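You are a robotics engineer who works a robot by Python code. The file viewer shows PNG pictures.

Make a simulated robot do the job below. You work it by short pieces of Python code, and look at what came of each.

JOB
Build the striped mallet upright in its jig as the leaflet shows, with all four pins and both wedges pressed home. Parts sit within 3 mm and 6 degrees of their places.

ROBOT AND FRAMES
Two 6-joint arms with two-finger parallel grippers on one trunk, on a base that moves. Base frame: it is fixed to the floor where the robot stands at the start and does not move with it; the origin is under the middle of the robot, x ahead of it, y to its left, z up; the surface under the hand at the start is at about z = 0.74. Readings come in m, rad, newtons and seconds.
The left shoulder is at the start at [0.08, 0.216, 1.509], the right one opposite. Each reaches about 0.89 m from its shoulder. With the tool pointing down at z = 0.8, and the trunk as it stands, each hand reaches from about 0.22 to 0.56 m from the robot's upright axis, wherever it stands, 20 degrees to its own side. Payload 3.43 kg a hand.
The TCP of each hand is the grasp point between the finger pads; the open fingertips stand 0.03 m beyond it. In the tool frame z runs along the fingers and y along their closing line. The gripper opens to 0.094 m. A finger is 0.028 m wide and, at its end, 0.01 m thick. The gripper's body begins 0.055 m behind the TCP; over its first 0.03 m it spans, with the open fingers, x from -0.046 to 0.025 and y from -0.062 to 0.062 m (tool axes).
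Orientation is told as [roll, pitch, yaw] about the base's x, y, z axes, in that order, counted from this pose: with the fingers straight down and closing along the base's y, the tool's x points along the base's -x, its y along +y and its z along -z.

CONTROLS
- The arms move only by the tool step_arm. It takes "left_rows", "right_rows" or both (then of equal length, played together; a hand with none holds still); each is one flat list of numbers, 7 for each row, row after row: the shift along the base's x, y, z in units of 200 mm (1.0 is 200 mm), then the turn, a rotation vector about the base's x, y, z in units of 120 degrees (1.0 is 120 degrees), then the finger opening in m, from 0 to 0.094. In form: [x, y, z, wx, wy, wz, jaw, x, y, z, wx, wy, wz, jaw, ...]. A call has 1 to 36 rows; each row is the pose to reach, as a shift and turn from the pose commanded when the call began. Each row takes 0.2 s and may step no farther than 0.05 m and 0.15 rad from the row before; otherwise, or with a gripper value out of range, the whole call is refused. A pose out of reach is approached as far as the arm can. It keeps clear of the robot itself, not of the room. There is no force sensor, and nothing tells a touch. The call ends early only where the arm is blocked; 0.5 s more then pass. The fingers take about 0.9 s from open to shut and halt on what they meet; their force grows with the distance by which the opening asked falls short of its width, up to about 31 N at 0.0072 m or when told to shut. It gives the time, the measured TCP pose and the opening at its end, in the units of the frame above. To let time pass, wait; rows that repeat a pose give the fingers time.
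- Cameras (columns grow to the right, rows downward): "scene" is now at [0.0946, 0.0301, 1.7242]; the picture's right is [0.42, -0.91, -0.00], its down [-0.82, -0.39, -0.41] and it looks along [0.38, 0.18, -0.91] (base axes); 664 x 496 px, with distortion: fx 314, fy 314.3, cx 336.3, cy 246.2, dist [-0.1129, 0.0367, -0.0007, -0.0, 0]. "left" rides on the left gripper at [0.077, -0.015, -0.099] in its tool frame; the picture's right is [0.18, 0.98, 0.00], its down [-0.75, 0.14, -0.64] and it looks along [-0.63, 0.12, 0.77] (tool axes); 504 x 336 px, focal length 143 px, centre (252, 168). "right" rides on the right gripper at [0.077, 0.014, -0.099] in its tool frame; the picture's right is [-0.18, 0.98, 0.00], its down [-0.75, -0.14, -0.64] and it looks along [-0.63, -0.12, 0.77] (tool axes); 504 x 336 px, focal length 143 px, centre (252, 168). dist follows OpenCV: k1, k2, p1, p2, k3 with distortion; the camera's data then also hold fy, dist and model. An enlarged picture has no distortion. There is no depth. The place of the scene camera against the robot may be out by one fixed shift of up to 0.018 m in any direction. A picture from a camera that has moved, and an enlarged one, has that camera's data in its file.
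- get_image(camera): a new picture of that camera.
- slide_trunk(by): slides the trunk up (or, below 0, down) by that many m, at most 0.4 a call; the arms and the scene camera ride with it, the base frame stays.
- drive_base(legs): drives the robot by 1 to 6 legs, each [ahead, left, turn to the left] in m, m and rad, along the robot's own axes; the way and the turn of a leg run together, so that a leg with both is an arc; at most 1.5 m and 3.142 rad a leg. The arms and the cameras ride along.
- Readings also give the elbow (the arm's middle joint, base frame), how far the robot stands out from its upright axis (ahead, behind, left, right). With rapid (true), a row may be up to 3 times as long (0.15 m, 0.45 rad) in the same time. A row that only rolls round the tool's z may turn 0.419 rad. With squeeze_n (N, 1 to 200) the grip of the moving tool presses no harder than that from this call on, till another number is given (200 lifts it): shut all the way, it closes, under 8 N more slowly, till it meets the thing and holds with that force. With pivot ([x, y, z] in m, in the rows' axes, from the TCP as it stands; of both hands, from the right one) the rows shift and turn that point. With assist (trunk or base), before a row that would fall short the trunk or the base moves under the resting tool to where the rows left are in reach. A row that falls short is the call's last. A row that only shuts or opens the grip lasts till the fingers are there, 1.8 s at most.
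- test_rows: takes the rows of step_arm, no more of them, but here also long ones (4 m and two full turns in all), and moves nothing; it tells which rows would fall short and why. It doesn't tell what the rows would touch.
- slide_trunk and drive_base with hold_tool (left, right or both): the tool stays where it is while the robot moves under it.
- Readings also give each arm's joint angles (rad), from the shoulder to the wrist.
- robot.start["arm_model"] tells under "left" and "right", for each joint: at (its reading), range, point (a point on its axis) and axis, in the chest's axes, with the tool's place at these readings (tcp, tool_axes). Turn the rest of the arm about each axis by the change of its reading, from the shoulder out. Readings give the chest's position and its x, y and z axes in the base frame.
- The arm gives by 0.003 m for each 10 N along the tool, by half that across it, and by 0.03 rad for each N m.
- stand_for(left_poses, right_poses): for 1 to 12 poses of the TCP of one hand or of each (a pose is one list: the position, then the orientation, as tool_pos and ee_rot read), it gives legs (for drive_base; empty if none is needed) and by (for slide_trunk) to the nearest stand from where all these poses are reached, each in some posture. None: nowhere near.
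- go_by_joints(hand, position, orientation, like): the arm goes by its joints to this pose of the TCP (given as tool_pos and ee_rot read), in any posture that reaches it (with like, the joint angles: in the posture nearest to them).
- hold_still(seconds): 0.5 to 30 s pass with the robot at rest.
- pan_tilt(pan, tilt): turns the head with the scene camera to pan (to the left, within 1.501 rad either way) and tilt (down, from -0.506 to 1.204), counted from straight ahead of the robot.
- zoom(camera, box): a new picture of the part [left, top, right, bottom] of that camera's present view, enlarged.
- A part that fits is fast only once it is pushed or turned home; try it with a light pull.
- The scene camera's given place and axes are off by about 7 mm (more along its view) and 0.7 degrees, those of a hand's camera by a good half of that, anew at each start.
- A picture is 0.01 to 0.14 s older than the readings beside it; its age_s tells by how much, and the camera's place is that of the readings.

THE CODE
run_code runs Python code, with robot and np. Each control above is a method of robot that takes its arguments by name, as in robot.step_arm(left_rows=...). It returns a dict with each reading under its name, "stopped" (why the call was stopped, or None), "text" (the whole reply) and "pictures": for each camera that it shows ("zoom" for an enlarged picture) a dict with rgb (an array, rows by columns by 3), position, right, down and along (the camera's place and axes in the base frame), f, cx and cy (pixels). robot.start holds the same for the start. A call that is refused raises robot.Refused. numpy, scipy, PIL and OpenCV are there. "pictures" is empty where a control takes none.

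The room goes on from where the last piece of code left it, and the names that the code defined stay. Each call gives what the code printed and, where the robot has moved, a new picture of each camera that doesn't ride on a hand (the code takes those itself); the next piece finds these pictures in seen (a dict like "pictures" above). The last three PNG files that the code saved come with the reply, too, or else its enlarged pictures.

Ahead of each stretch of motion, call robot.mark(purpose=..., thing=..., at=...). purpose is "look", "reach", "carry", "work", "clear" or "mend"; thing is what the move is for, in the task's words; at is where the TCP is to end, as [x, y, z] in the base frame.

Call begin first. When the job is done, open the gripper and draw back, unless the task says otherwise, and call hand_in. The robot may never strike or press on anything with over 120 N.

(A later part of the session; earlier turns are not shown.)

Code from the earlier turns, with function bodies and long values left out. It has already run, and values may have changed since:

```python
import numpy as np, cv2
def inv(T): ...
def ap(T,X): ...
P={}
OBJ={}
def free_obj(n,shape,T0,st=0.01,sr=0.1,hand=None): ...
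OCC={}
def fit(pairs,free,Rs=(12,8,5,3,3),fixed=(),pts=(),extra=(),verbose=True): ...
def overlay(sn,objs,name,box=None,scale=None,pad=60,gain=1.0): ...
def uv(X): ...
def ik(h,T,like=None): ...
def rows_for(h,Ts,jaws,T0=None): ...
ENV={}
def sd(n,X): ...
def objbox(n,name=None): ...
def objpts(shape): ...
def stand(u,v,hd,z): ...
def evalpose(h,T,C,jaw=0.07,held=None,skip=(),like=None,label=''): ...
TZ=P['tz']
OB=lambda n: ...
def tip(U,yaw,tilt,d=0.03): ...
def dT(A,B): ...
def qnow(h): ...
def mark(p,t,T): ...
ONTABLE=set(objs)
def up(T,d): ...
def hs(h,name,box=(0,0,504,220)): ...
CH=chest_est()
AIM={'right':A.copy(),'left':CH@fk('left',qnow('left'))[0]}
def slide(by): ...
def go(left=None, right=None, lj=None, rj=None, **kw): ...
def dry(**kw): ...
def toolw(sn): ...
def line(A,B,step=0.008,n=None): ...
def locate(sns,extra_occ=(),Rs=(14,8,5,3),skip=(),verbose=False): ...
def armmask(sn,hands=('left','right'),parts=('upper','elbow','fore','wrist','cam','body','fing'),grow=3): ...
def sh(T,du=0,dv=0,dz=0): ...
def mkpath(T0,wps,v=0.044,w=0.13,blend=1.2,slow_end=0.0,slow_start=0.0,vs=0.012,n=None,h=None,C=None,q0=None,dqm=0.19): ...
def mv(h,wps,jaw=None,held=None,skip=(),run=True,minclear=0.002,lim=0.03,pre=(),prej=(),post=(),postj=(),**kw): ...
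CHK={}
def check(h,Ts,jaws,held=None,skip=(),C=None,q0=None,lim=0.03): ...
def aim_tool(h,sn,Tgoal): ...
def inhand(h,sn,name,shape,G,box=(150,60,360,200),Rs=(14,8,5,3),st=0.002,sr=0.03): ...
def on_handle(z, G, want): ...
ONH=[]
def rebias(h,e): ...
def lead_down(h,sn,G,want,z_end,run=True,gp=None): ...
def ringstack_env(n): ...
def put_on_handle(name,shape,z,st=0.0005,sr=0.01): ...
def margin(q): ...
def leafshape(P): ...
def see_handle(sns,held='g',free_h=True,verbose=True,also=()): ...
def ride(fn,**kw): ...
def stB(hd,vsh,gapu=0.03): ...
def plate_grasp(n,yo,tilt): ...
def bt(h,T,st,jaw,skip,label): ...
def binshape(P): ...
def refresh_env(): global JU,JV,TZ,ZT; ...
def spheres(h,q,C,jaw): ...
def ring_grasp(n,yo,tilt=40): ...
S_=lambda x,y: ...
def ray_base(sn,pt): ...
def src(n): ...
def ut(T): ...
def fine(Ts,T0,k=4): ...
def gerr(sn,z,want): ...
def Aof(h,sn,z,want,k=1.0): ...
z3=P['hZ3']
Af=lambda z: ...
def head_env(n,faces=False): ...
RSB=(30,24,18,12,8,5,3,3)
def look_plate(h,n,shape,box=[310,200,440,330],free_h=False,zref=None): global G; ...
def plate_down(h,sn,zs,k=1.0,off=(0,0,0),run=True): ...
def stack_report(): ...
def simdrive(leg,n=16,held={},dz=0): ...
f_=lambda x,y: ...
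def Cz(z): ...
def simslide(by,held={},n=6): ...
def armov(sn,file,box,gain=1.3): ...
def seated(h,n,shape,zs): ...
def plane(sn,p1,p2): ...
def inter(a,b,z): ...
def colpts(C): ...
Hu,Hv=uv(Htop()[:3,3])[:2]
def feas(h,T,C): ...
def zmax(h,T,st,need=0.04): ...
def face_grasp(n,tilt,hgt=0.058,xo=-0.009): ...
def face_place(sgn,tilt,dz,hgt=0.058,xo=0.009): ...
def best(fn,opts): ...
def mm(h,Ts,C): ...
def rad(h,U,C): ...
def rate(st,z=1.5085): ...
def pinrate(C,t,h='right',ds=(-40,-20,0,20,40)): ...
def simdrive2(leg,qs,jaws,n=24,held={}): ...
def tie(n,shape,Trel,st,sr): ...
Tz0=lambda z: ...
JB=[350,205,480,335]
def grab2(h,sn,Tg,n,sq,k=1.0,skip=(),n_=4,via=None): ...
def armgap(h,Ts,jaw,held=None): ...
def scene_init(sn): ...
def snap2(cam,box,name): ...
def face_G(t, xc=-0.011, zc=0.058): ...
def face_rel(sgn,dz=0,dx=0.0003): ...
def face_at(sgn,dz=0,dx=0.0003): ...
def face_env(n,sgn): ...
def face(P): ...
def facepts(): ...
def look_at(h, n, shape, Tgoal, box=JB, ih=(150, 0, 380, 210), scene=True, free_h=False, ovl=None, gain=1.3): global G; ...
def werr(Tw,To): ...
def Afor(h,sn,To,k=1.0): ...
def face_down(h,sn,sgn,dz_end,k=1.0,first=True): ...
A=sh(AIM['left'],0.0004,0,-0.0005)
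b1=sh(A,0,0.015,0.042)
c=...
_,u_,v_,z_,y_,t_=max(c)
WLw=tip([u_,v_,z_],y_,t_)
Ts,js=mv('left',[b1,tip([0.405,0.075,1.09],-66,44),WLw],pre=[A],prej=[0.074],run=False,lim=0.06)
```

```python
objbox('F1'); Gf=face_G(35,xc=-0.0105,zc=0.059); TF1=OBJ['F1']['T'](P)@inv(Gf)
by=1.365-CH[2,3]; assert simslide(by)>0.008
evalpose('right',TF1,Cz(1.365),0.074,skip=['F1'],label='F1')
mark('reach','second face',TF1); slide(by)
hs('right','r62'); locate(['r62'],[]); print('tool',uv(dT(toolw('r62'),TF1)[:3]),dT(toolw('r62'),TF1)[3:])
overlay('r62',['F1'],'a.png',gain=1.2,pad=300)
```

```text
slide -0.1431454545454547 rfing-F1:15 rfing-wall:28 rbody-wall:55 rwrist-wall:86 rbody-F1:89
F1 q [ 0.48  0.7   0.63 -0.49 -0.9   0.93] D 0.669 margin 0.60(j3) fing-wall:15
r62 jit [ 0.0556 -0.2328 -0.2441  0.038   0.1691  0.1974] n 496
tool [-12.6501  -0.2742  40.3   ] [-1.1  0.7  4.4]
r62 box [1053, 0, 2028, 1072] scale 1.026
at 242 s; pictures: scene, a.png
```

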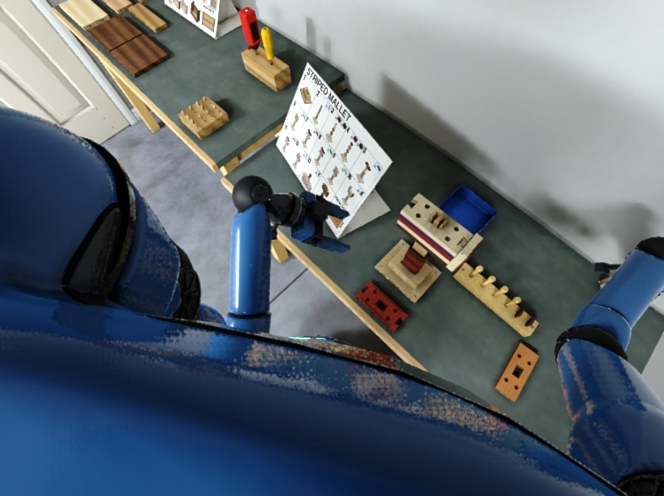

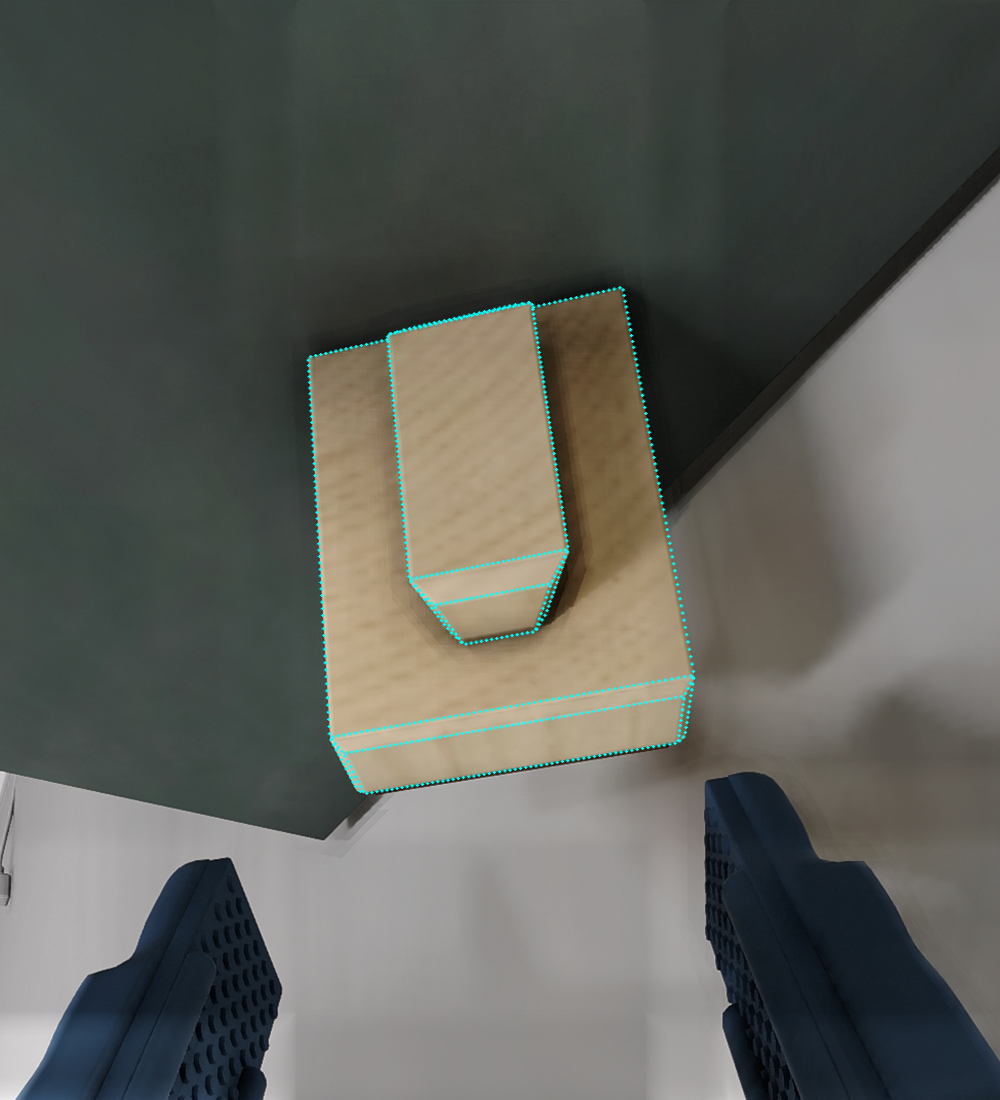

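```python
Ag=aim_tool('right','r62',TF1); via=[sh(Ag,-0.001,0,0.028)]
Ts=mkpath(AIM['right'],via+[Ag],h='right',slow_end=0.012,vs=0.009,blend=0.3); print([uv(dT(T,Ag)[:3]).round(1) for T in Ts])
Ts=[sh(Ag,-0.006,0,0.036),sh(Ag,-0.001,0,0.028),sh(Ag,0,0,0.017),sh(Ag,0,0,0.007),Ag]
assert check('right',fine(Ts,AIM['right']),[0.074]*30,lim=0.03) and CHK['min']>0.003 and dry(right=Ts)
go(right=Ts+[Ag],rj=[0.074]*5+[0.0],squeeze_n=25)
ONTABLE.discard('F1'); ENV.pop('F1',None)
G=inhand('right','r63','g','face',Gf,box=(130,0,360,210),Rs=RSB,st=0.004)
overlay('r63',['g'],'a.png',gain=1.1,pad=120)
print('finger low corner in the face frame',ap(inv(G),[0.014,0,0.03])*1000)
```

```text
[array([-7.4, -0.1, 34.9]), array([-0.8, -0.1, 20.4]), array([-0.2, -0. ,  6.9]), array([0., 0., 0.])]
right 20 rows; margin 0.59 j3 @19 dq 0.02 Dmax 0.670 qend [ 0.48  0.7   0.63 -0.5  -0.9   0.93] | fing-F1:7@8 fing-wall:14@15
every row is in reach
right t 244.8 end - aim [ 0.3  0.  -1.3 -1.7  0.1 -4.6] gap 0.0575
r63/g:483,0.32
in hand (array([ 0.01, -0.02,  1.45]), array([-0.12, -0.6 ,  0.13]))
r63 box [393, 308, 1029, 1103] scale 1.384
finger low corner in the face frame [-9.9066 -0.0755 57.6601]
at 245 s; pictures: scene, a.png
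```

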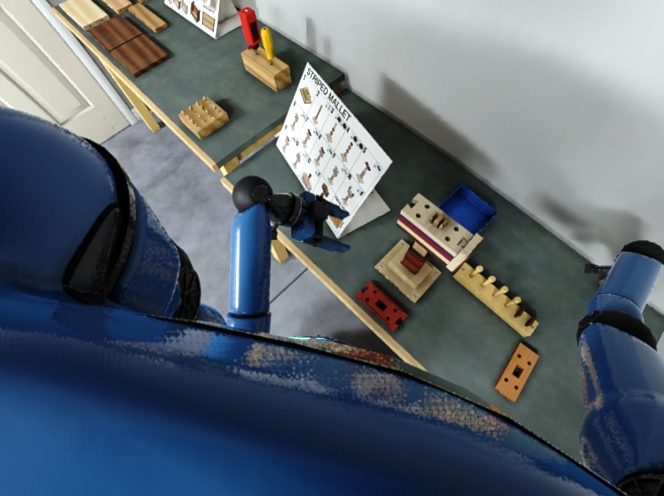

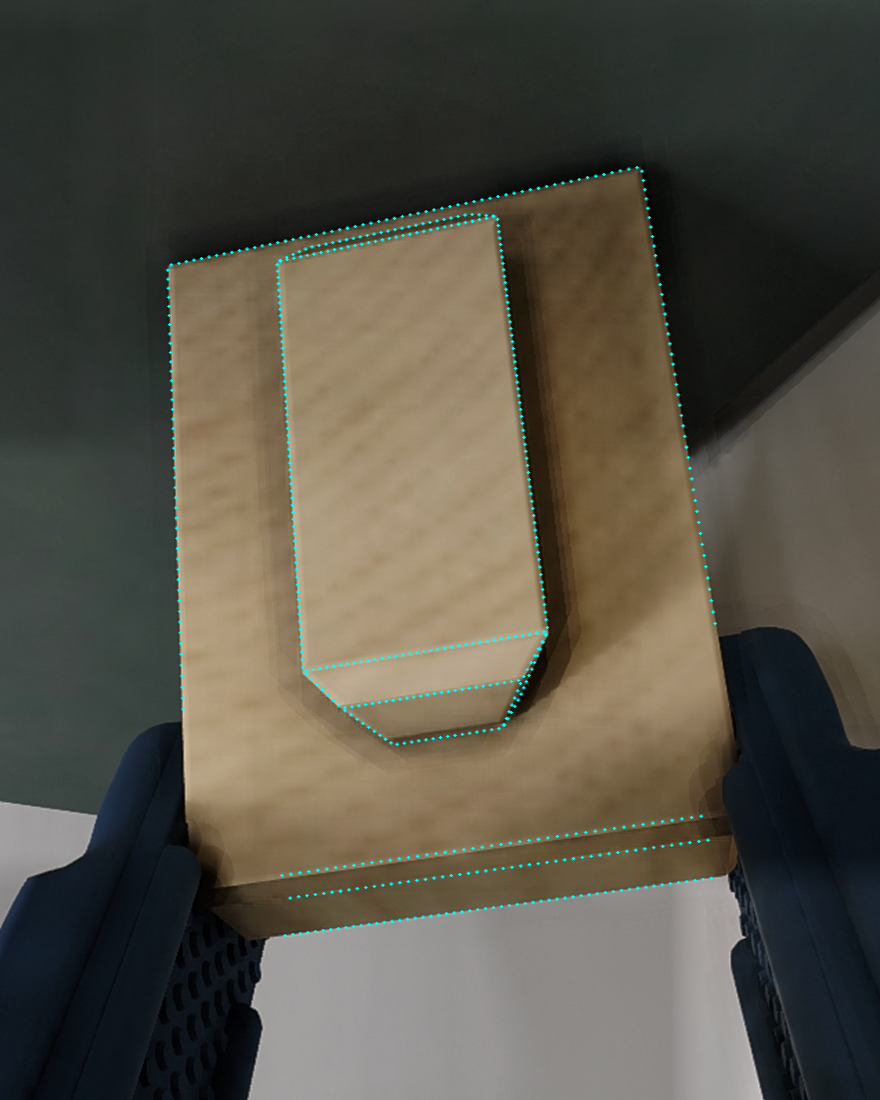

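```python
gp=ap(G,facepts())
mark('carry','second face',face_at(1)@inv(G))
slide(1.5085-CH[2,3])
Ta=face_at(1,0.0615,0.004)@inv(G); print(ut(Ta)); A=AIM['right']
wps=[tip([0.72,-0.27,1.06],-15,35),tip([0.56,0.02,1.14],45,36),tip([0.47,0.165,1.145],80,36),sh(Ta,0.003,0.016,0.018),Ta]
Ts,js=mv('right',wps,held=gp,run=False,slow_end=0.016,vs=0.008,lim=0.06)
ok=check('right',fine(Ts,A),[0.057]*200,gp,lim=0.06); g_=armgap('right',Ts,0.057,gp)
print([round(float(min(sd(n,ap(T,gp)).min() for n in('head','tenon','fR'))*1000)) for T in Ts])
```

```text
tip [0.4325 0.1601 1.0946] z [-0.001  0.583 -0.812] y [-1.    -0.001  0.   ]
right 24 rows; margin 0.31 j5 @19 dq 0.18 Dmax 0.666 qend [-0.41  0.15  1.95  0.43 -1.64 -0.67] | held-head:4@23 fing-wall:22@0 held-wall:38@0 body-wall:43@0 held-tenon:43@17 fing-head:51@23
every row is in reach
right 96 rows; margin 0.31 j5 @79 dq 0.05 Dmax 0.670 qend [-0.41  0.15  1.95  0.43 -1.64 -0.67] | held-head:4@95 fing-wall:20@0 held-wall:37@0 body-wall:41@0 held-tenon:42@72 fing-head:51@95
gap to the other arm 0.067
[479, 468, 449, 425, 395, 360, 325, 289, 253, 216, 181, 148, 117, 94, 76, 64, 52, 43, 40, 38, 27, 14, 9, 4]
at 247 s; pictures: scene
```

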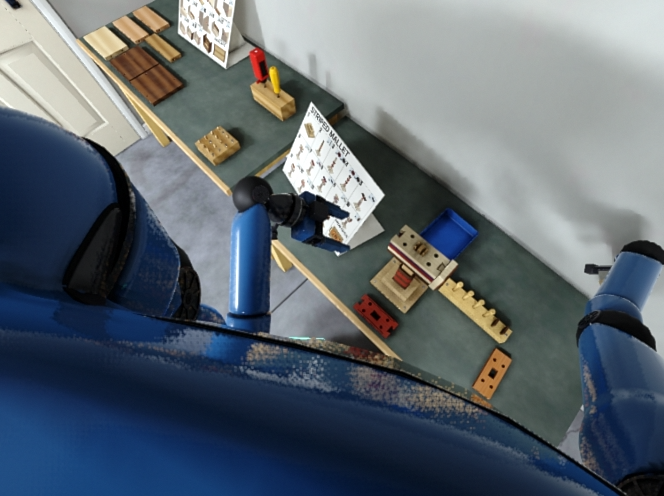

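```python
assert ok and g_>0.04
go(right=Ts)
look_at('right',64,'face',lambda:face_at(1,0.056),box=[340,195,480,335])
hs('left','l64',box=(130,40,380,210)); OCC['l64']=['gw']; see_handle(['l64'],held='gw',free_h=False,verbose=False)
free_obj('gw','face',toolw('r64')@G,0.001,0.005); OCC['l64']=['H']+ONH; fit([('l64','gw'),('s64','gw')],lambda k:k.startswith('gw.'),Rs=(8,5,3)); print('left+scene',werr(OBJ['gw']['T'](P),face_at(1,0.056)))
overlay('l64',['gw','H']+ONH[5:],'c.png',gain=1.3)
```

```text
right t 252.3 end - aim [-1.  -0.   0.5 -0.4 -2.9 -2.1] gap 0.0575
r64/g:446,0.42
in hand (array([-0.01, -0.04, -0.03]), array([-0.  ,  0.02,  0.01]))
r64 jit [0. 0. 0. 0. 0. 0.] n 0
s64 jit [ 4.4149 -5.5669  2.0357 -0.2848 -0.7327  0.704 ] n 566
r64/H:53,1.42 r64/pl4:8,1.29 r64/pl5:148,0.58 s64/H:99,0.65 s64/ring1:46,0.10 s64/ring2:46,0.16 s64/ring3:24,0.20 s64/ring4:44,0.16 s64/ring5:79,0.45 s64/pl1:97,0.10 s64/pl2:98,0.24 s64/pl3:109,0.11 s64/pl4:124,0.19 s64/pl5:251,0.16 s64/fR:133,0.86
hand cam (array([-0.56,  4.1 ,  4.9 ]), array([-0.1 , -0.12, -0.15])) tool-aim [-0.76  0.57 -0.6 ]
s64/gw:50,0.27
scene (array([-0.33,  3.61,  5.06]), array([-0.01, -0.06, -0.06]))
s64 box [116, 32, 691, 769] scale 1.493
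r64 box [1149, 0, 1749, 1043] scale 1.055
l64 jit [ 0.3814 -0.5529 -0.2542  1.3577  0.2168  0.1476] n 681
handle (array([-0.05,  0.14,  1.01]), array([ 0.12, -0.06,  0.11])) top uv [0.4328 0.0649 1.0529]
l64/gw:258,0.60 s64/gw:50,0.22
left+scene (array([-0.62,  3.65,  5.92]), array([ 0.14, -0.22,  0.27]))
l64 box [378, 142, 932, 862] scale 1.528
at 252 s; pictures: scene, b.png, a.png, c.png
```

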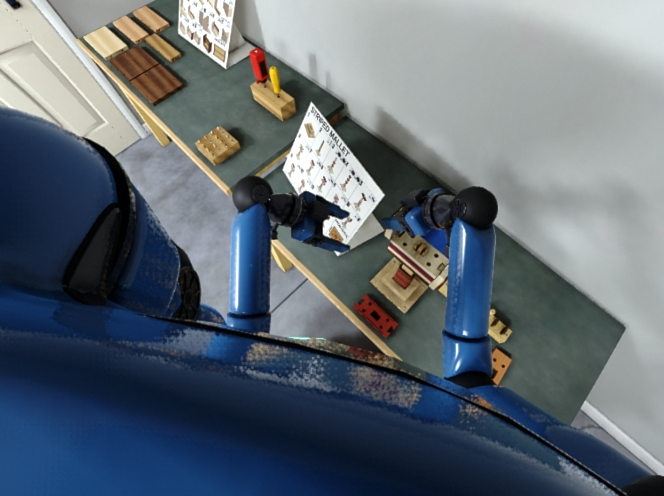

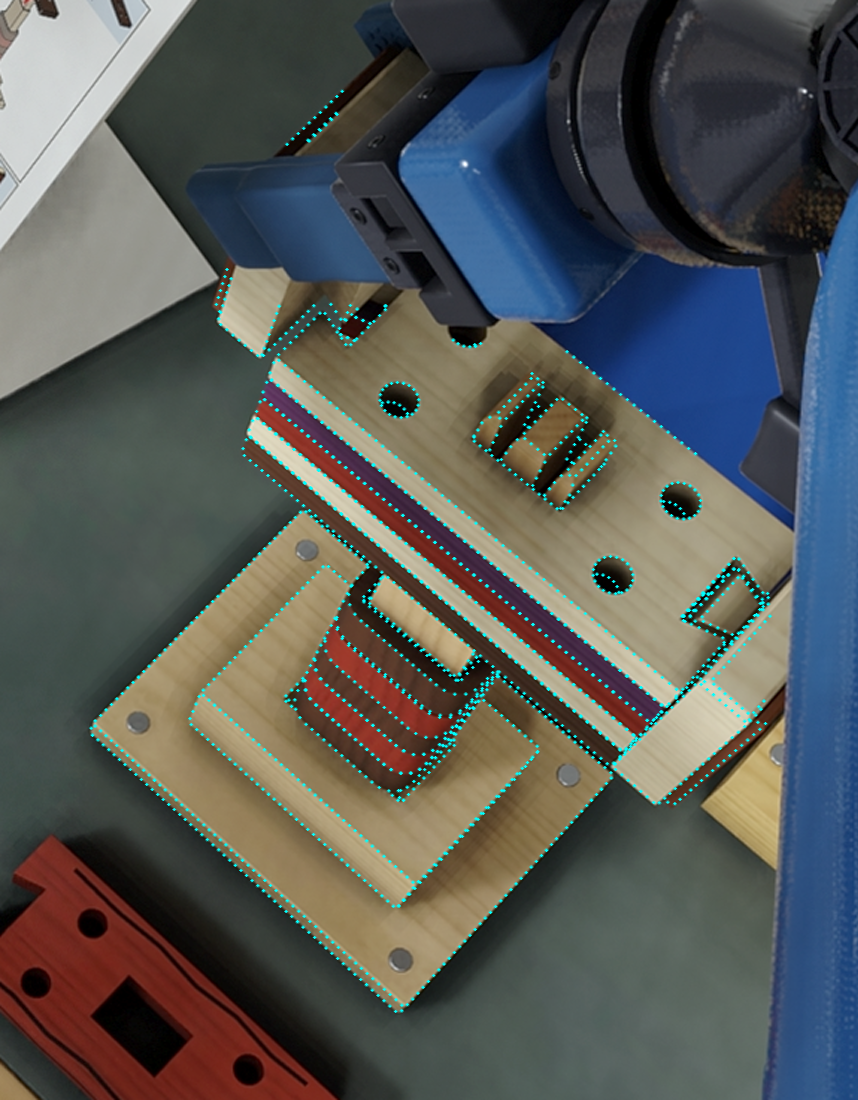

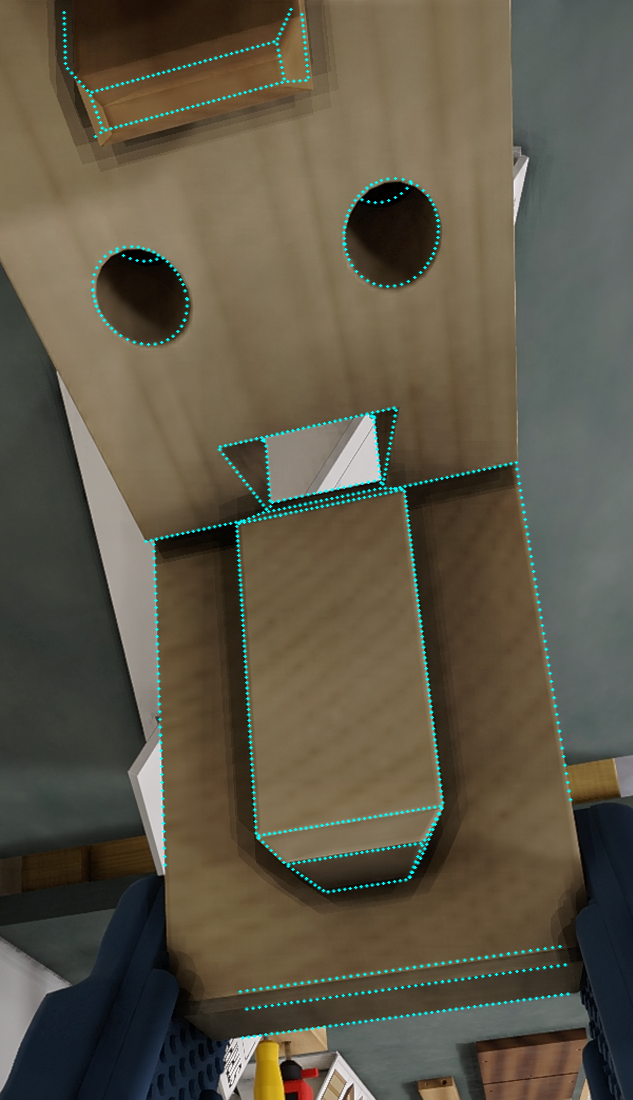

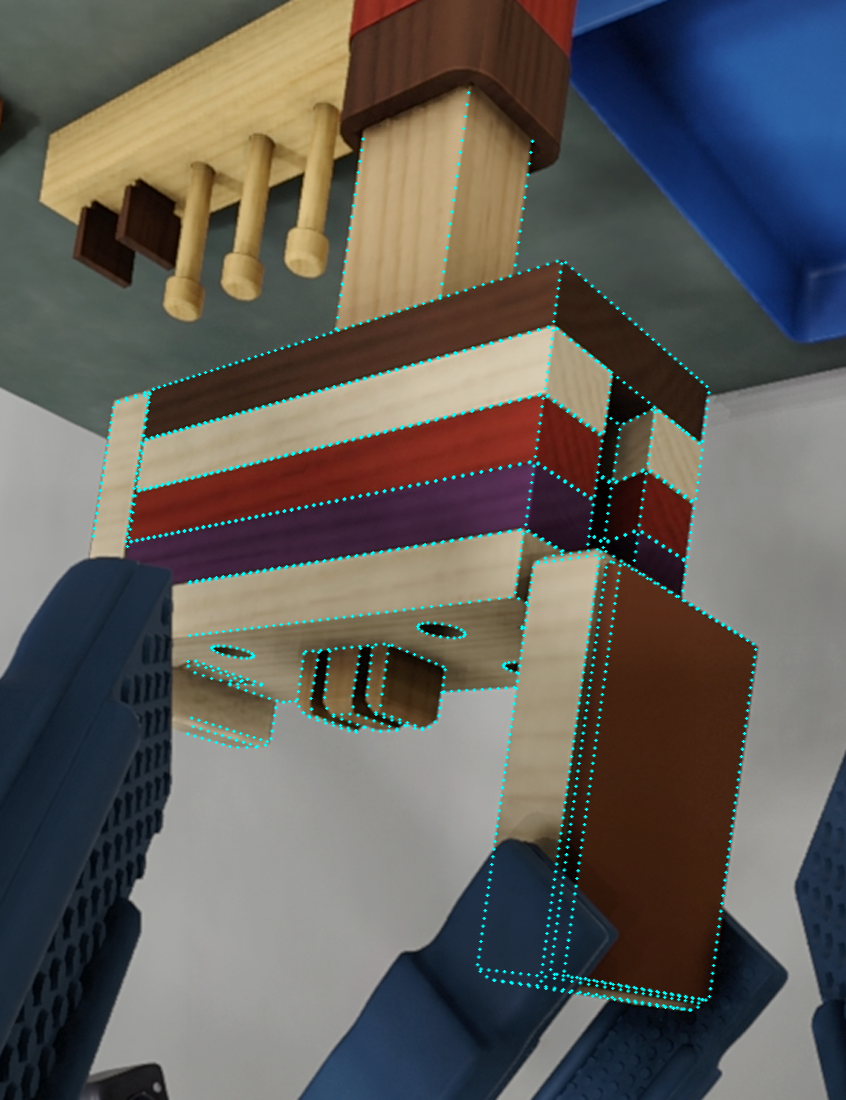

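```python
face_down('right','r64',1,0.0004,k=0.8)
hs('left','l65',box=(130,40,380,210)); snap2('scene',[340,195,480,335],'s65')
tie('fL','face',face_rel(1),[0.0004,0.0004,0.0015],[0.006,0.006,0.01]); armmask('l65',hands=('right',))
see_handle(['l65','s65'],held=None); stack_report()
overlay('l65',['H']+ONH[5:],'a.png',gain=1.3); overlay('s65',['H']+ONH[5:],'b.png',gain=1.3)
```

```text
right 11 rows; margin 0.37 j5 @1 dq 0.04 Dmax 0.475 qend [-0.4   0.09  1.83  0.44 -1.47 -0.76] | fing-head:2@10 cam-fR:27@10
every row is in reach
right t 254.9 end - aim [ 0.1  0.3  1.2  1.7 -1.1 -0.4] gap 0.0575
l65 jit [ 0.3632 -0.5479 -0.2532  1.3171  0.2044  0.1386] n 681
s65 jit [ 4.4374 -5.5795  2.0424 -0.2495 -0.6764  0.6934] n 564
l65/H:108,0.54 l65/ring1:6,0.26 l65/ring2:42,0.26 l65/ring3:51,0.46 l65/ring4:62,0.29 l65/ring5:92,0.34 l65/pl1:90,0.20 l65/pl2:88,0.35 l65/pl3:87,0.21 l65/pl4:74,0.57 l65/pl5:130,0.28 l65/fR:71,0.43 l65/fL:260,0.71 s65/H:45,0.63 s65/ring1:46,0.13 s65/ring2:45,0.13 s65/ring3:25,0.22 s65/ring4:44,0.14 s65/ring5:79,0.51 s65/pl1:95,0.11 s65/pl2:97,0.22 s65/pl3:96,0.09 s65/pl4:99,0.22 s65/pl5:130,0.21 s65/fR:60,0.63 s65/fL:36,0.23
handle (array([-0.03,  0.32,  0.97]), array([ 0.19, -0.22,  0.06])) top uv [0.433  0.0641 1.0529]
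pl1 (array([  0.03,  -0.17, 215.43]), array([0.05, 0.04, 0.11]))
pl2 (array([ -0.01,  -0.16, 229.37]), array([0.08, 0.01, 0.24]))
pl3 (array([  0.09,  -0.15, 243.33]), array([0.02, 0.07, 0.11]))
pl4 (array([  0.07,  -0.1 , 257.28]), array([0.06, 0.01, 0.09]))
pl5 (array([ -0.14,  -0.08, 271.36]), array([0.03, 0.04, 0.08]))
fR (array([-70.53,  -0.16, 214.8 ]), array([-0.07, -0.77, -0.17]))
fL (array([ 70.71,  -0.1 , 216.58]), array([   0.28,   -0.04, -179.44]))
l65 box [377, 142, 946, 690] scale 2.007
s65 box [190, 104, 664, 637] scale 2.064
at 255 s; pictures: scene, a.png, b.png
```

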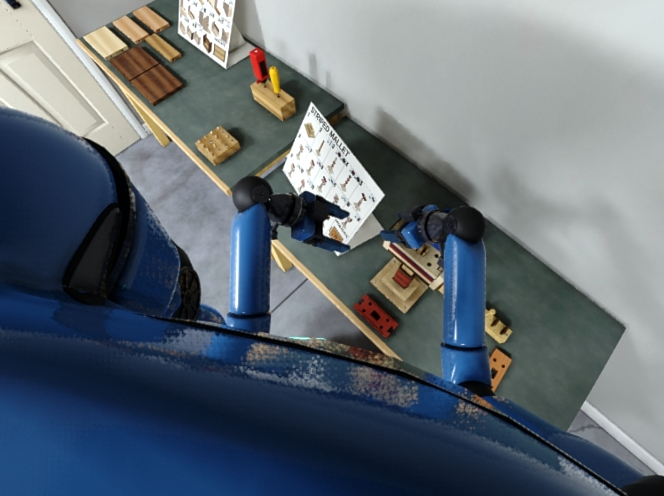

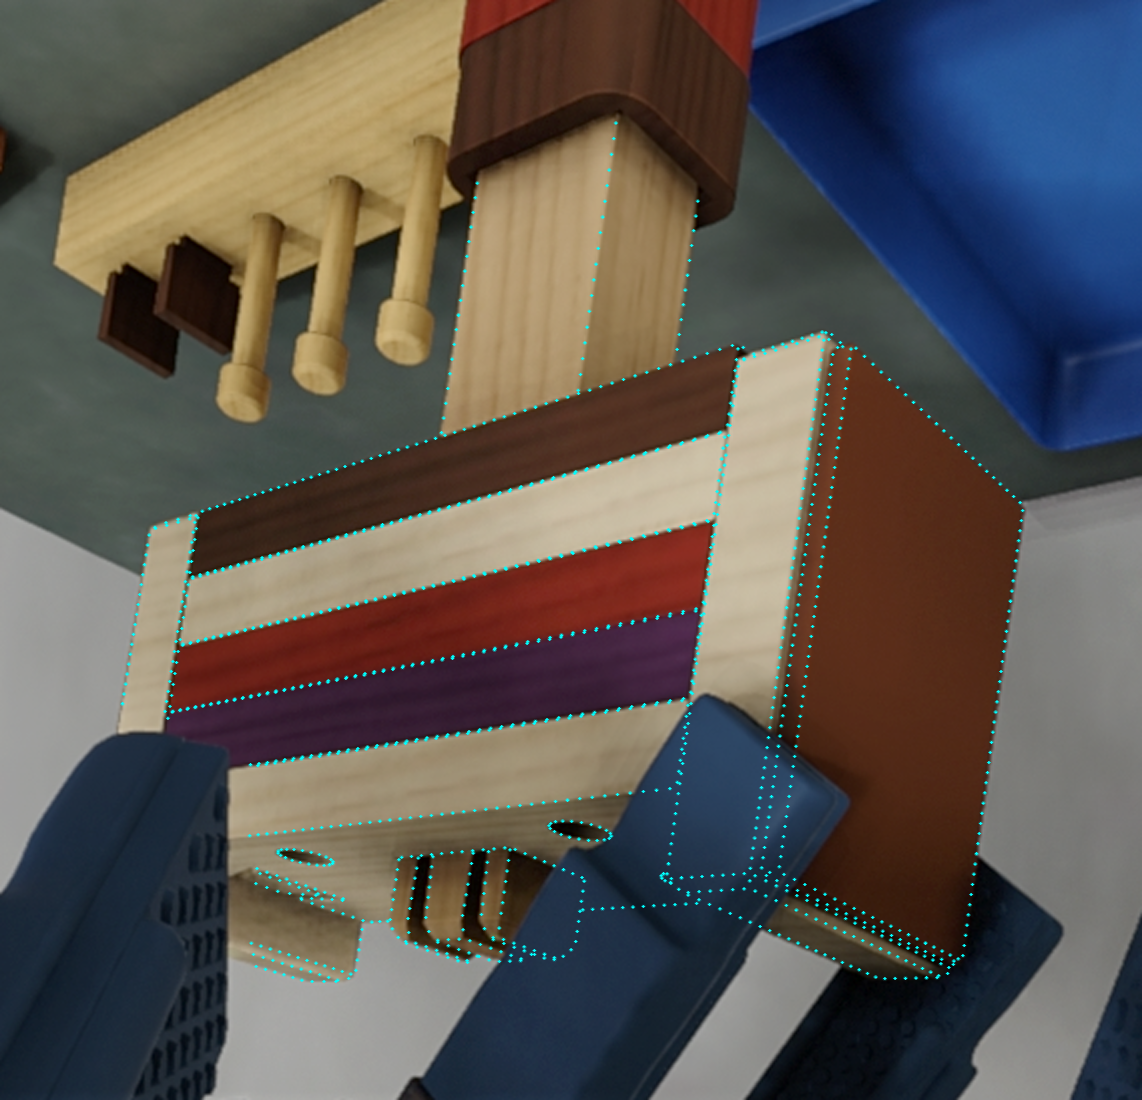

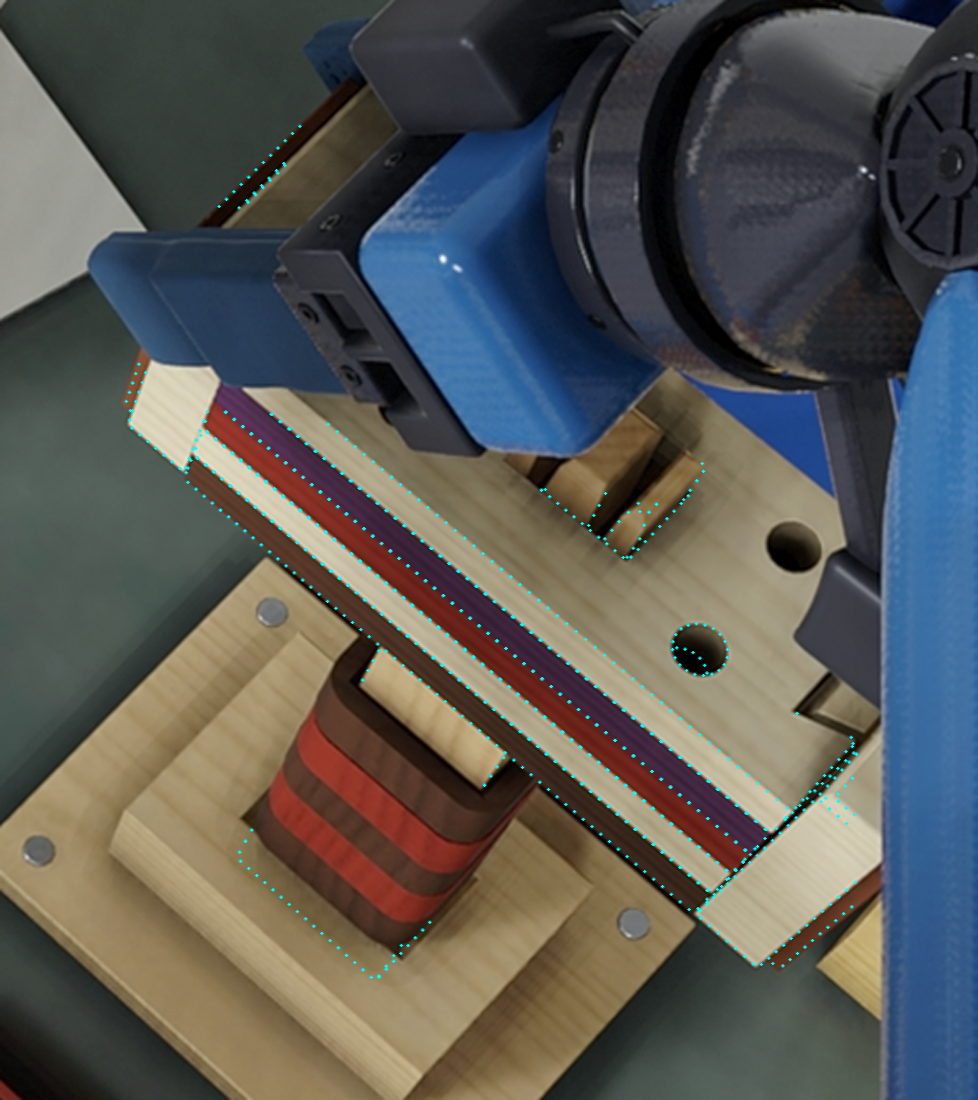

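```python
face_env('fL',1)
A0=sh(AIM['right'],0,0,-0.0014); b1=sh(A0,0,-0.015,0.045)
for yo,t in((180,25),(180,22),(0,15)): evalpose('right',plate_grasp('pOr',yo,t),CH,0.074,skip=['pOr'],label=str((yo,t)),like=np.array([0,.2,0,1.5,0.5,-1.5,-2]))
Tg=plate_grasp('pOr',180,24); Tp=up(Tg,0.045)
wps=[tip([0.435,-0.04,1.085],100,30),tip([0.425,-0.22,0.96],150,24),Tp]
q1=ik('right',inv(CH)@b1,qnow('right'))[0]
R1=mkpath(b1,wps,h='right',q0=q1)
check('right',fine([A0,b1]+R1,A0,2),[0.074]*200,lim=0.06); dry(right=[A0,b1]+R1)
```

```text
(180, 25) q [ 0.55  0.21  0.81 -0.12 -1.43  2.89] D 0.655 margin 0.11(j6) fing-table:3
(180, 22) q [ 0.56  0.16  0.89 -0.11 -1.42  2.88] D 0.645 margin 0.12(j6) fing-table:3
(0, 15) q [ 0.75 -0.23  1.34  0.16 -0.89 -0.57] D 0.579 margin -0.01(j2) fing-table:3
right 42 rows; margin -0.16 j5 @24 dq 6.23 Dmax 0.614 qend [ 0.55  0.09  1.13 -0.12 -1.63  2.86] | fing-fL:8@0 fing-head:8@0 fing-fR:24@12 cam-fR:25@0 fing-tenon:32@8 body-tenon:34@0 fing-pOr:35@41
right hand would fall short: row 8, 9, 10, 11, 12, 13, 14, 15, 16, 17, 18, 19, 20, 21 (row 8: joint 5 at its end (1 is at the shoulder); short by 0.022 m and 0.07 rad; another posture of the arm reaches the last pose; with assist the robot looks for a place from which the rows are in reach)
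at 255 s; pictures: scene
```

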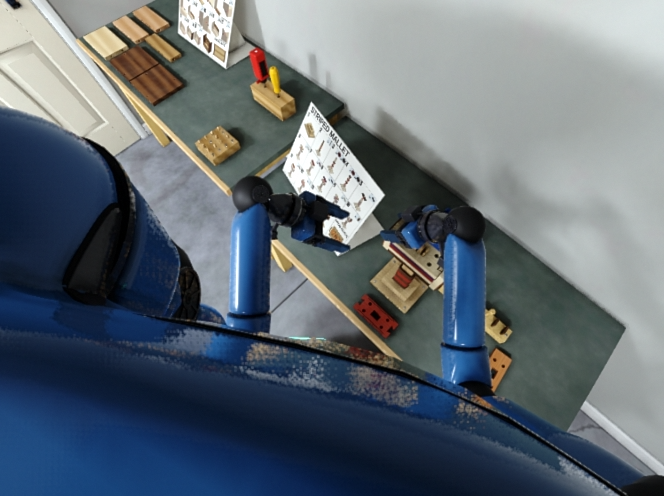

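```python
def or_grasp(t,off):
    T=plate_grasp('pOr',0,t); a=np.radians(OB('pOr')[2]); return sh(T,off*np.cos(a),off*np.sin(a),0)
for t in(16,18,20,22):
    for off in(0.0,0.02,0.03):
        T=or_grasp(t,off); G_=inv(T)@OBJ['pOr']['T'](P); Tpl=on_handle(z3+0.007,G_,[0,1,0])@inv(G_)
        m=[feas('right',X,CH)[0] for X in(T,up(T,0.04),Tpl)]
        tx=robot.test_rows(right_rows=rows_for('right',[tip([0.47,-0.2,0.95],30,25),up(T,0.04),T],[0.07]*3,AIM['right']))['text'][:90]
        print(t,off,np.round(m,2),tx)
```

```text
16 0.0 [-0.02 -0.07  0.07] right hand would fall short: row 2, 3 (row 2: the arm would meet the robot's body; short b
16 0.02 [ 0.03 -0.02  0.09] right hand would fall short: row 2, 3 (row 2: the arm would meet the robot's body; short b
16 0.03 [0.06 0.   0.09] right hand would fall short: row 2, 3 (row 2: the arm would meet the robot's body; short b
18 0.0 [-0.03 -0.09  0.09] right hand would fall short: row 2, 3 (row 2: the arm would meet the robot's body; short b
18 0.02 [ 0.02 -0.04  0.11] right hand would fall short: row 2, 3 (row 2: the arm would meet the robot's body; short b
18 0.03 [ 0.05 -0.01  0.12] right hand would fall short: row 2, 3 (row 2: the arm would meet the robot's body; short b
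20 0.0 [-0.05 -0.11  0.12] right hand would fall short: row 2, 3 (row 2: the arm would meet the robot's body; short b
20 0.02 [ 0.   -0.05  0.14] right hand would fall short: row 2, 3 (row 2: the arm would meet the robot's body; short b
20 0.03 [ 0.03 -0.03  0.15] right hand would fall short: row 2, 3 (row 2: the arm would meet the robot's body; short b
22 0.0 [-0.06 -0.12  0.15] right hand would fall short: row 2, 3 (row 2: the arm would meet the robot's body; short b
22 0.02 [-0.01 -0.07  0.16] right hand would fall short: row 2, 3 (row 2: the arm would meet the robot's body; short b
22 0.03 [ 0.01 -0.05  0.17] right hand would fall short: row 2, 3 (row 2: the arm would meet the robot's body; short b
at 255 s; pictures: scene
```

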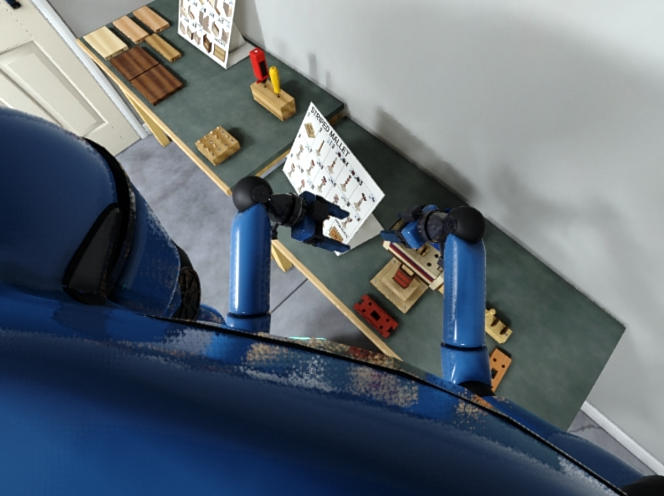

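```python
for t in(15,18,20):
    row=[]
    for off in(0.0,0.01,0.02,0.03,0.04,0.05):
        T=or_grasp(t,off)
        tx=robot.test_rows(right_rows=rows_for('right',[tip([0.52,-0.15,1.0],40,25),tip([0.56,-0.28,0.85],10,15),sh(T,0.05,0,0.03),T],[0.07]*4,AIM['right']))['text']
        row.append('ok' if 'every' in tx else tx[29:36])
    print(t,row)
for st in[(0.0,-0.09,12),(-0.02,-0.09,14),(-0.01,-0.11,10),(0.01,-0.10,8),(-0.04,-0.08,20)]:
    C=stand(*st,1.5085); T=or_grasp(22,0.0); G_=inv(T)@OBJ['pOr']['T'](P); Tpl=on_handle(z3+0.007,G_,[0,1,0])@inv(G_)
    print(st,np.round([feas('right',X,C)[0] for X in(T,up(T,0.04),Tpl)],2),'pins',[round(float(pinrate(C,t)),2) for t in(25,30,35)],'left %.2f'%feas('left',AIM['left'],C)[0],
      'wedge',np.round([feas('right',tip([0.531,v,TZ+0.052],90,30),C)[0] for v in(-0.22,-0.255)]+[feas('right',tip([Hu,Hv,1.10],90,30),C)[0]],2))
C=CH; print('here pins',[round(float(pinrate(C,t)),2) for t in(25,30,35,40)],np.round([feas('right',tip([0.531,v,TZ+0.052],90,30),C)[0] for v in(-0.22,-0.255)]+[feas('right',tip([Hu,Hv,1.10],90,30),C)[0]],2))
```

```text
15 ['ok', 'ok', 'ok', 'ok', 'ok', 'ok']
18 ['row 4 (', 'ok', 'ok', 'ok', 'ok', 'ok']
20 ['row 4 (', 'ok', 'ok', 'ok', 'ok', 'ok']
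(0.0, -0.09, 12) [0.15 0.09 0.19] pins [0.06, 0.17, 0.24] left -0.00 wedge [0.18 0.14 0.21]
(-0.02, -0.09, 14) [0.14 0.08 0.19] pins [0.07, 0.17, 0.26] left 0.06 wedge [0.09 0.06 0.2 ]
(-0.01, -0.11, 10) [0.32 0.26 0.23] pins [0.09, 0.19, 0.3] left 0.04 wedge [0.09 0.07 0.24]
(0.01, -0.1, 8) [0.3  0.23 0.22] pins [0.08, 0.18, 0.28] left -0.04 wedge [0.17 0.14 0.23]
(-0.04, -0.08, 20) [0.06 0.   0.17] pins [0.06, 0.16, 0.24] left 0.23 wedge [0.06 0.01 0.17]
here pins [0.03, 0.12, 0.12, 0.17] [0.34 0.28 0.16]
at 255 s; pictures: scene
```

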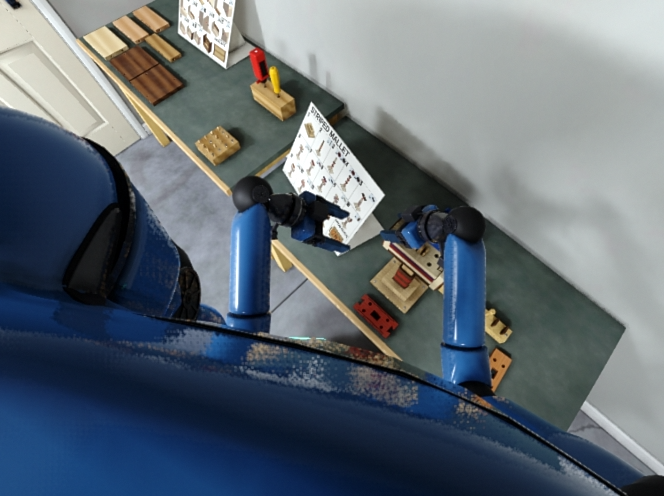

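```python
Tg=or_grasp(18,0.022); Tp=sh(Tg,0.022,0.002,0.035)
wps=[tip([0.445,-0.04,1.085],85,32),tip([0.50,-0.22,0.95],35,20),sh(Tp,0.025,0.01,0.04),Tp]
R1=mkpath(b1,wps,h='right',q0=q1)
check('right',fine([A0,b1]+R1,A0,2),[0.074]*200,lim=0.06); dry(right=[A0,b1]+R1+line(Tp,Tg))
G_=inv(Tg)@OBJ['pOr']['T'](P); gp_=ap(G_,objpts('plate')); Tpl=on_handle(z3+0.007,G_,[0,1,0])@inv(G_)
wb=[sh(Tg,0.012,0,0.035),sh(Tg,0.045,0.0,0.10),tip([0.51,-0.18,0.99],45,22),tip([0.475,-0.03,1.08],75,24),sh(Tpl,0.008,-0.02,0.012),Tpl]
qg=ik('right',inv(CH)@Tg,np.array([.7,-.2,0,1.3,.2,-.9,-.6]))[0]
R2=mkpath(Tg,wb,h='right',q0=qg,slow_end=0.012); check('right',fine(R2,Tg),[0.057]*200,gp_,['pOr',('held','table')],q0=qg,lim=0.06)
print(robot.test_rows(right_rows=rows_for('right',[b1]+wps+[Tg]+R2,[0.07]*40,AIM['right']))['text'])
```

```text
right 40 rows; margin 0.03 j2 @32 dq 0.07 Dmax 0.562 qend [ 0.68 -0.2   1.43  0.16 -0.95 -0.5 ] | fing-fL:8@0 fing-head:8@0 fing-fR:23@12 fing-pOr:25@39 cam-fR:25@0 fing-tenon:30@8 fing-wed1:31@36
every row is in reach
right 68 rows; margin 0.01 j2 @7 dq 0.03 Dmax 0.583 qend [-0.4   0.15  1.97  0.25 -1.89 -0.71] | fing-table:6@0 held-tenon:6@67 held-fR:7@47 held-fL:9@67 held-rack:13@6 fing-fR:17@50 held-wed1:19@10
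every row is in reach
at 255 s; pictures: scene
```

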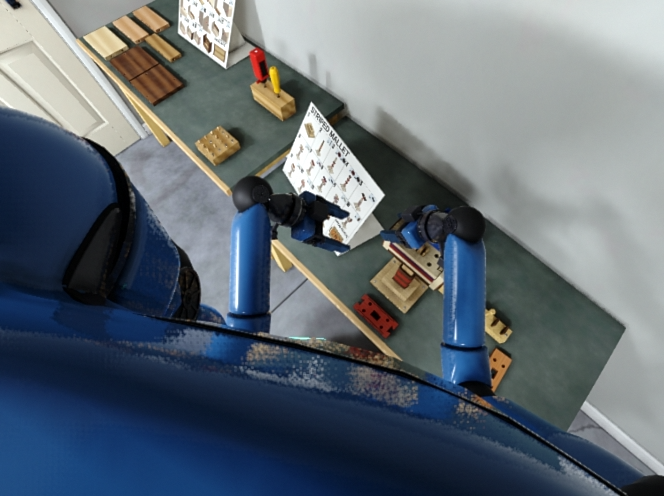

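```python
go(right=[A0])
mark('clear','second face',b1); mv('right',[b1],pre=[A0],prej=[0.074])
mark('reach','orange plate',Tg); mv('right',wps,slow_end=0.012)
hs('right','r66'); locate(['r66'],[]); print('tool',uv(dT(toolw('r66'),Tp)[:3]),dT(toolw('r66'),Tp)[3:])
overlay('r66',['pOr','rack','wed0','wed1','pin3','pin2'],'a.png',gain=1.2)
hs('left','l66',box=(130,40,380,210)); snap2('scene',[340,195,480,335],'s66')
see_handle(['l66','s66'],held=None); stack_report(); overlay('s66',['H','jig']+ONH,'b.png',gain=1.3)
```

```text
right t 255.4 end - aim [-0.4  0.4  1.5  0.9 -0.6 -0.6] gap 0.0575
right 4 rows; margin 0.39 j5 @3 dq 0.07 Dmax 0.475 qend [-0.37  0.1   1.96  0.45 -1.61 -0.72] | fing-fL:8@0 fing-head:8@0 cam-fR:25@0
every row is in reach
right t 257.1 end - aim [-0.3  0.4  1.5  0.8 -0.5 -1.3] gap 0.0734
right 18 rows; margin 0.03 j2 @17 dq 0.13 Dmax 0.562 qend [ 0.68 -0.2   1.43  0.16 -0.95 -0.5 ] | fing-fR:25@3 fing-pOr:25@17 fing-fL:27@0 fing-wed1:30@15
every row is in reach
right t 261.3 end - aim [-0.8  1.1  0.5  2.1 -5.5  0.9] gap 0.0734
r66 jit [-0.5653  0.2448 -0.1292 -0.2754  0.3899  0.122 ] n 1134
tool [-0.5345  0.9188  0.9   ] [ 2.6 -4.7  1.3]
r66 box [962, 0, 2904, 1297] scale 0.721
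l66 jit [ 0.1895 -0.8026 -0.1334  1.214   0.2131  0.1304] n 676
s66 jit [ 4.475  -5.432   2.4803 -0.2458 -0.8465  0.306 ] n 863
l66/H:123,0.60 l66/ring1:4,0.32 l66/ring2:42,0.21 l66/ring3:51,0.45 l66/ring4:62,0.31 l66/ring5:92,0.38 l66/pl1:90,0.21 l66/pl2:88,0.35 l66/pl3:87,0.20 l66/pl4:74,0.60 l66/pl5:154,0.23 l66/fR:73,0.45 l66/fL:299,0.77 s66/H:101,0.69 s66/ring1:46,0.14 s66/ring2:46,0.16 s66/ring3:25,0.19 s66/ring4:44,0.14 s66/ring5:79,0.49 s66/pl1:95,0.11 s66/pl2:103,0.21 s66/pl3:101,0.09 s66/pl4:120,0.24 s66/pl5:315,0.13 s66/fR:223,0.97 s66/fL:185,0.69
handle (array([-0.06,  0.28,  0.93]), array([ 0.15, -0.03,  0.12])) top uv [0.4328 0.065  1.0529]
pl1 (array([ -0.03,  -0.19, 215.44]), array([0.05, 0.03, 0.06]))
pl2 (array([ -0.05,  -0.18, 229.39]), array([ 0.08, -0.01,  0.2 ]))
pl3 (array([  0.13,  -0.2 , 243.33]), array([0.02, 0.07, 0.03]))
pl4 (array([  0.3 ,  -0.18, 257.27]), array([ 0.06,  0.03, -0.04]))
pl5 (array([ -0.17,  -0.09, 271.38]), array([0.02, 0.01, 0.03]))
fR (array([-70.67,  -0.23, 214.74]), array([-0.08, -0.83, -0.2 ]))
fL (array([ 70.77,   0.17, 215.21]), array([  -0.87,    0.15, -179.47]))
s66 box [116, 82, 767, 769] scale 1.601
at 261 s; pictures: scene, a.png, b.png
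```

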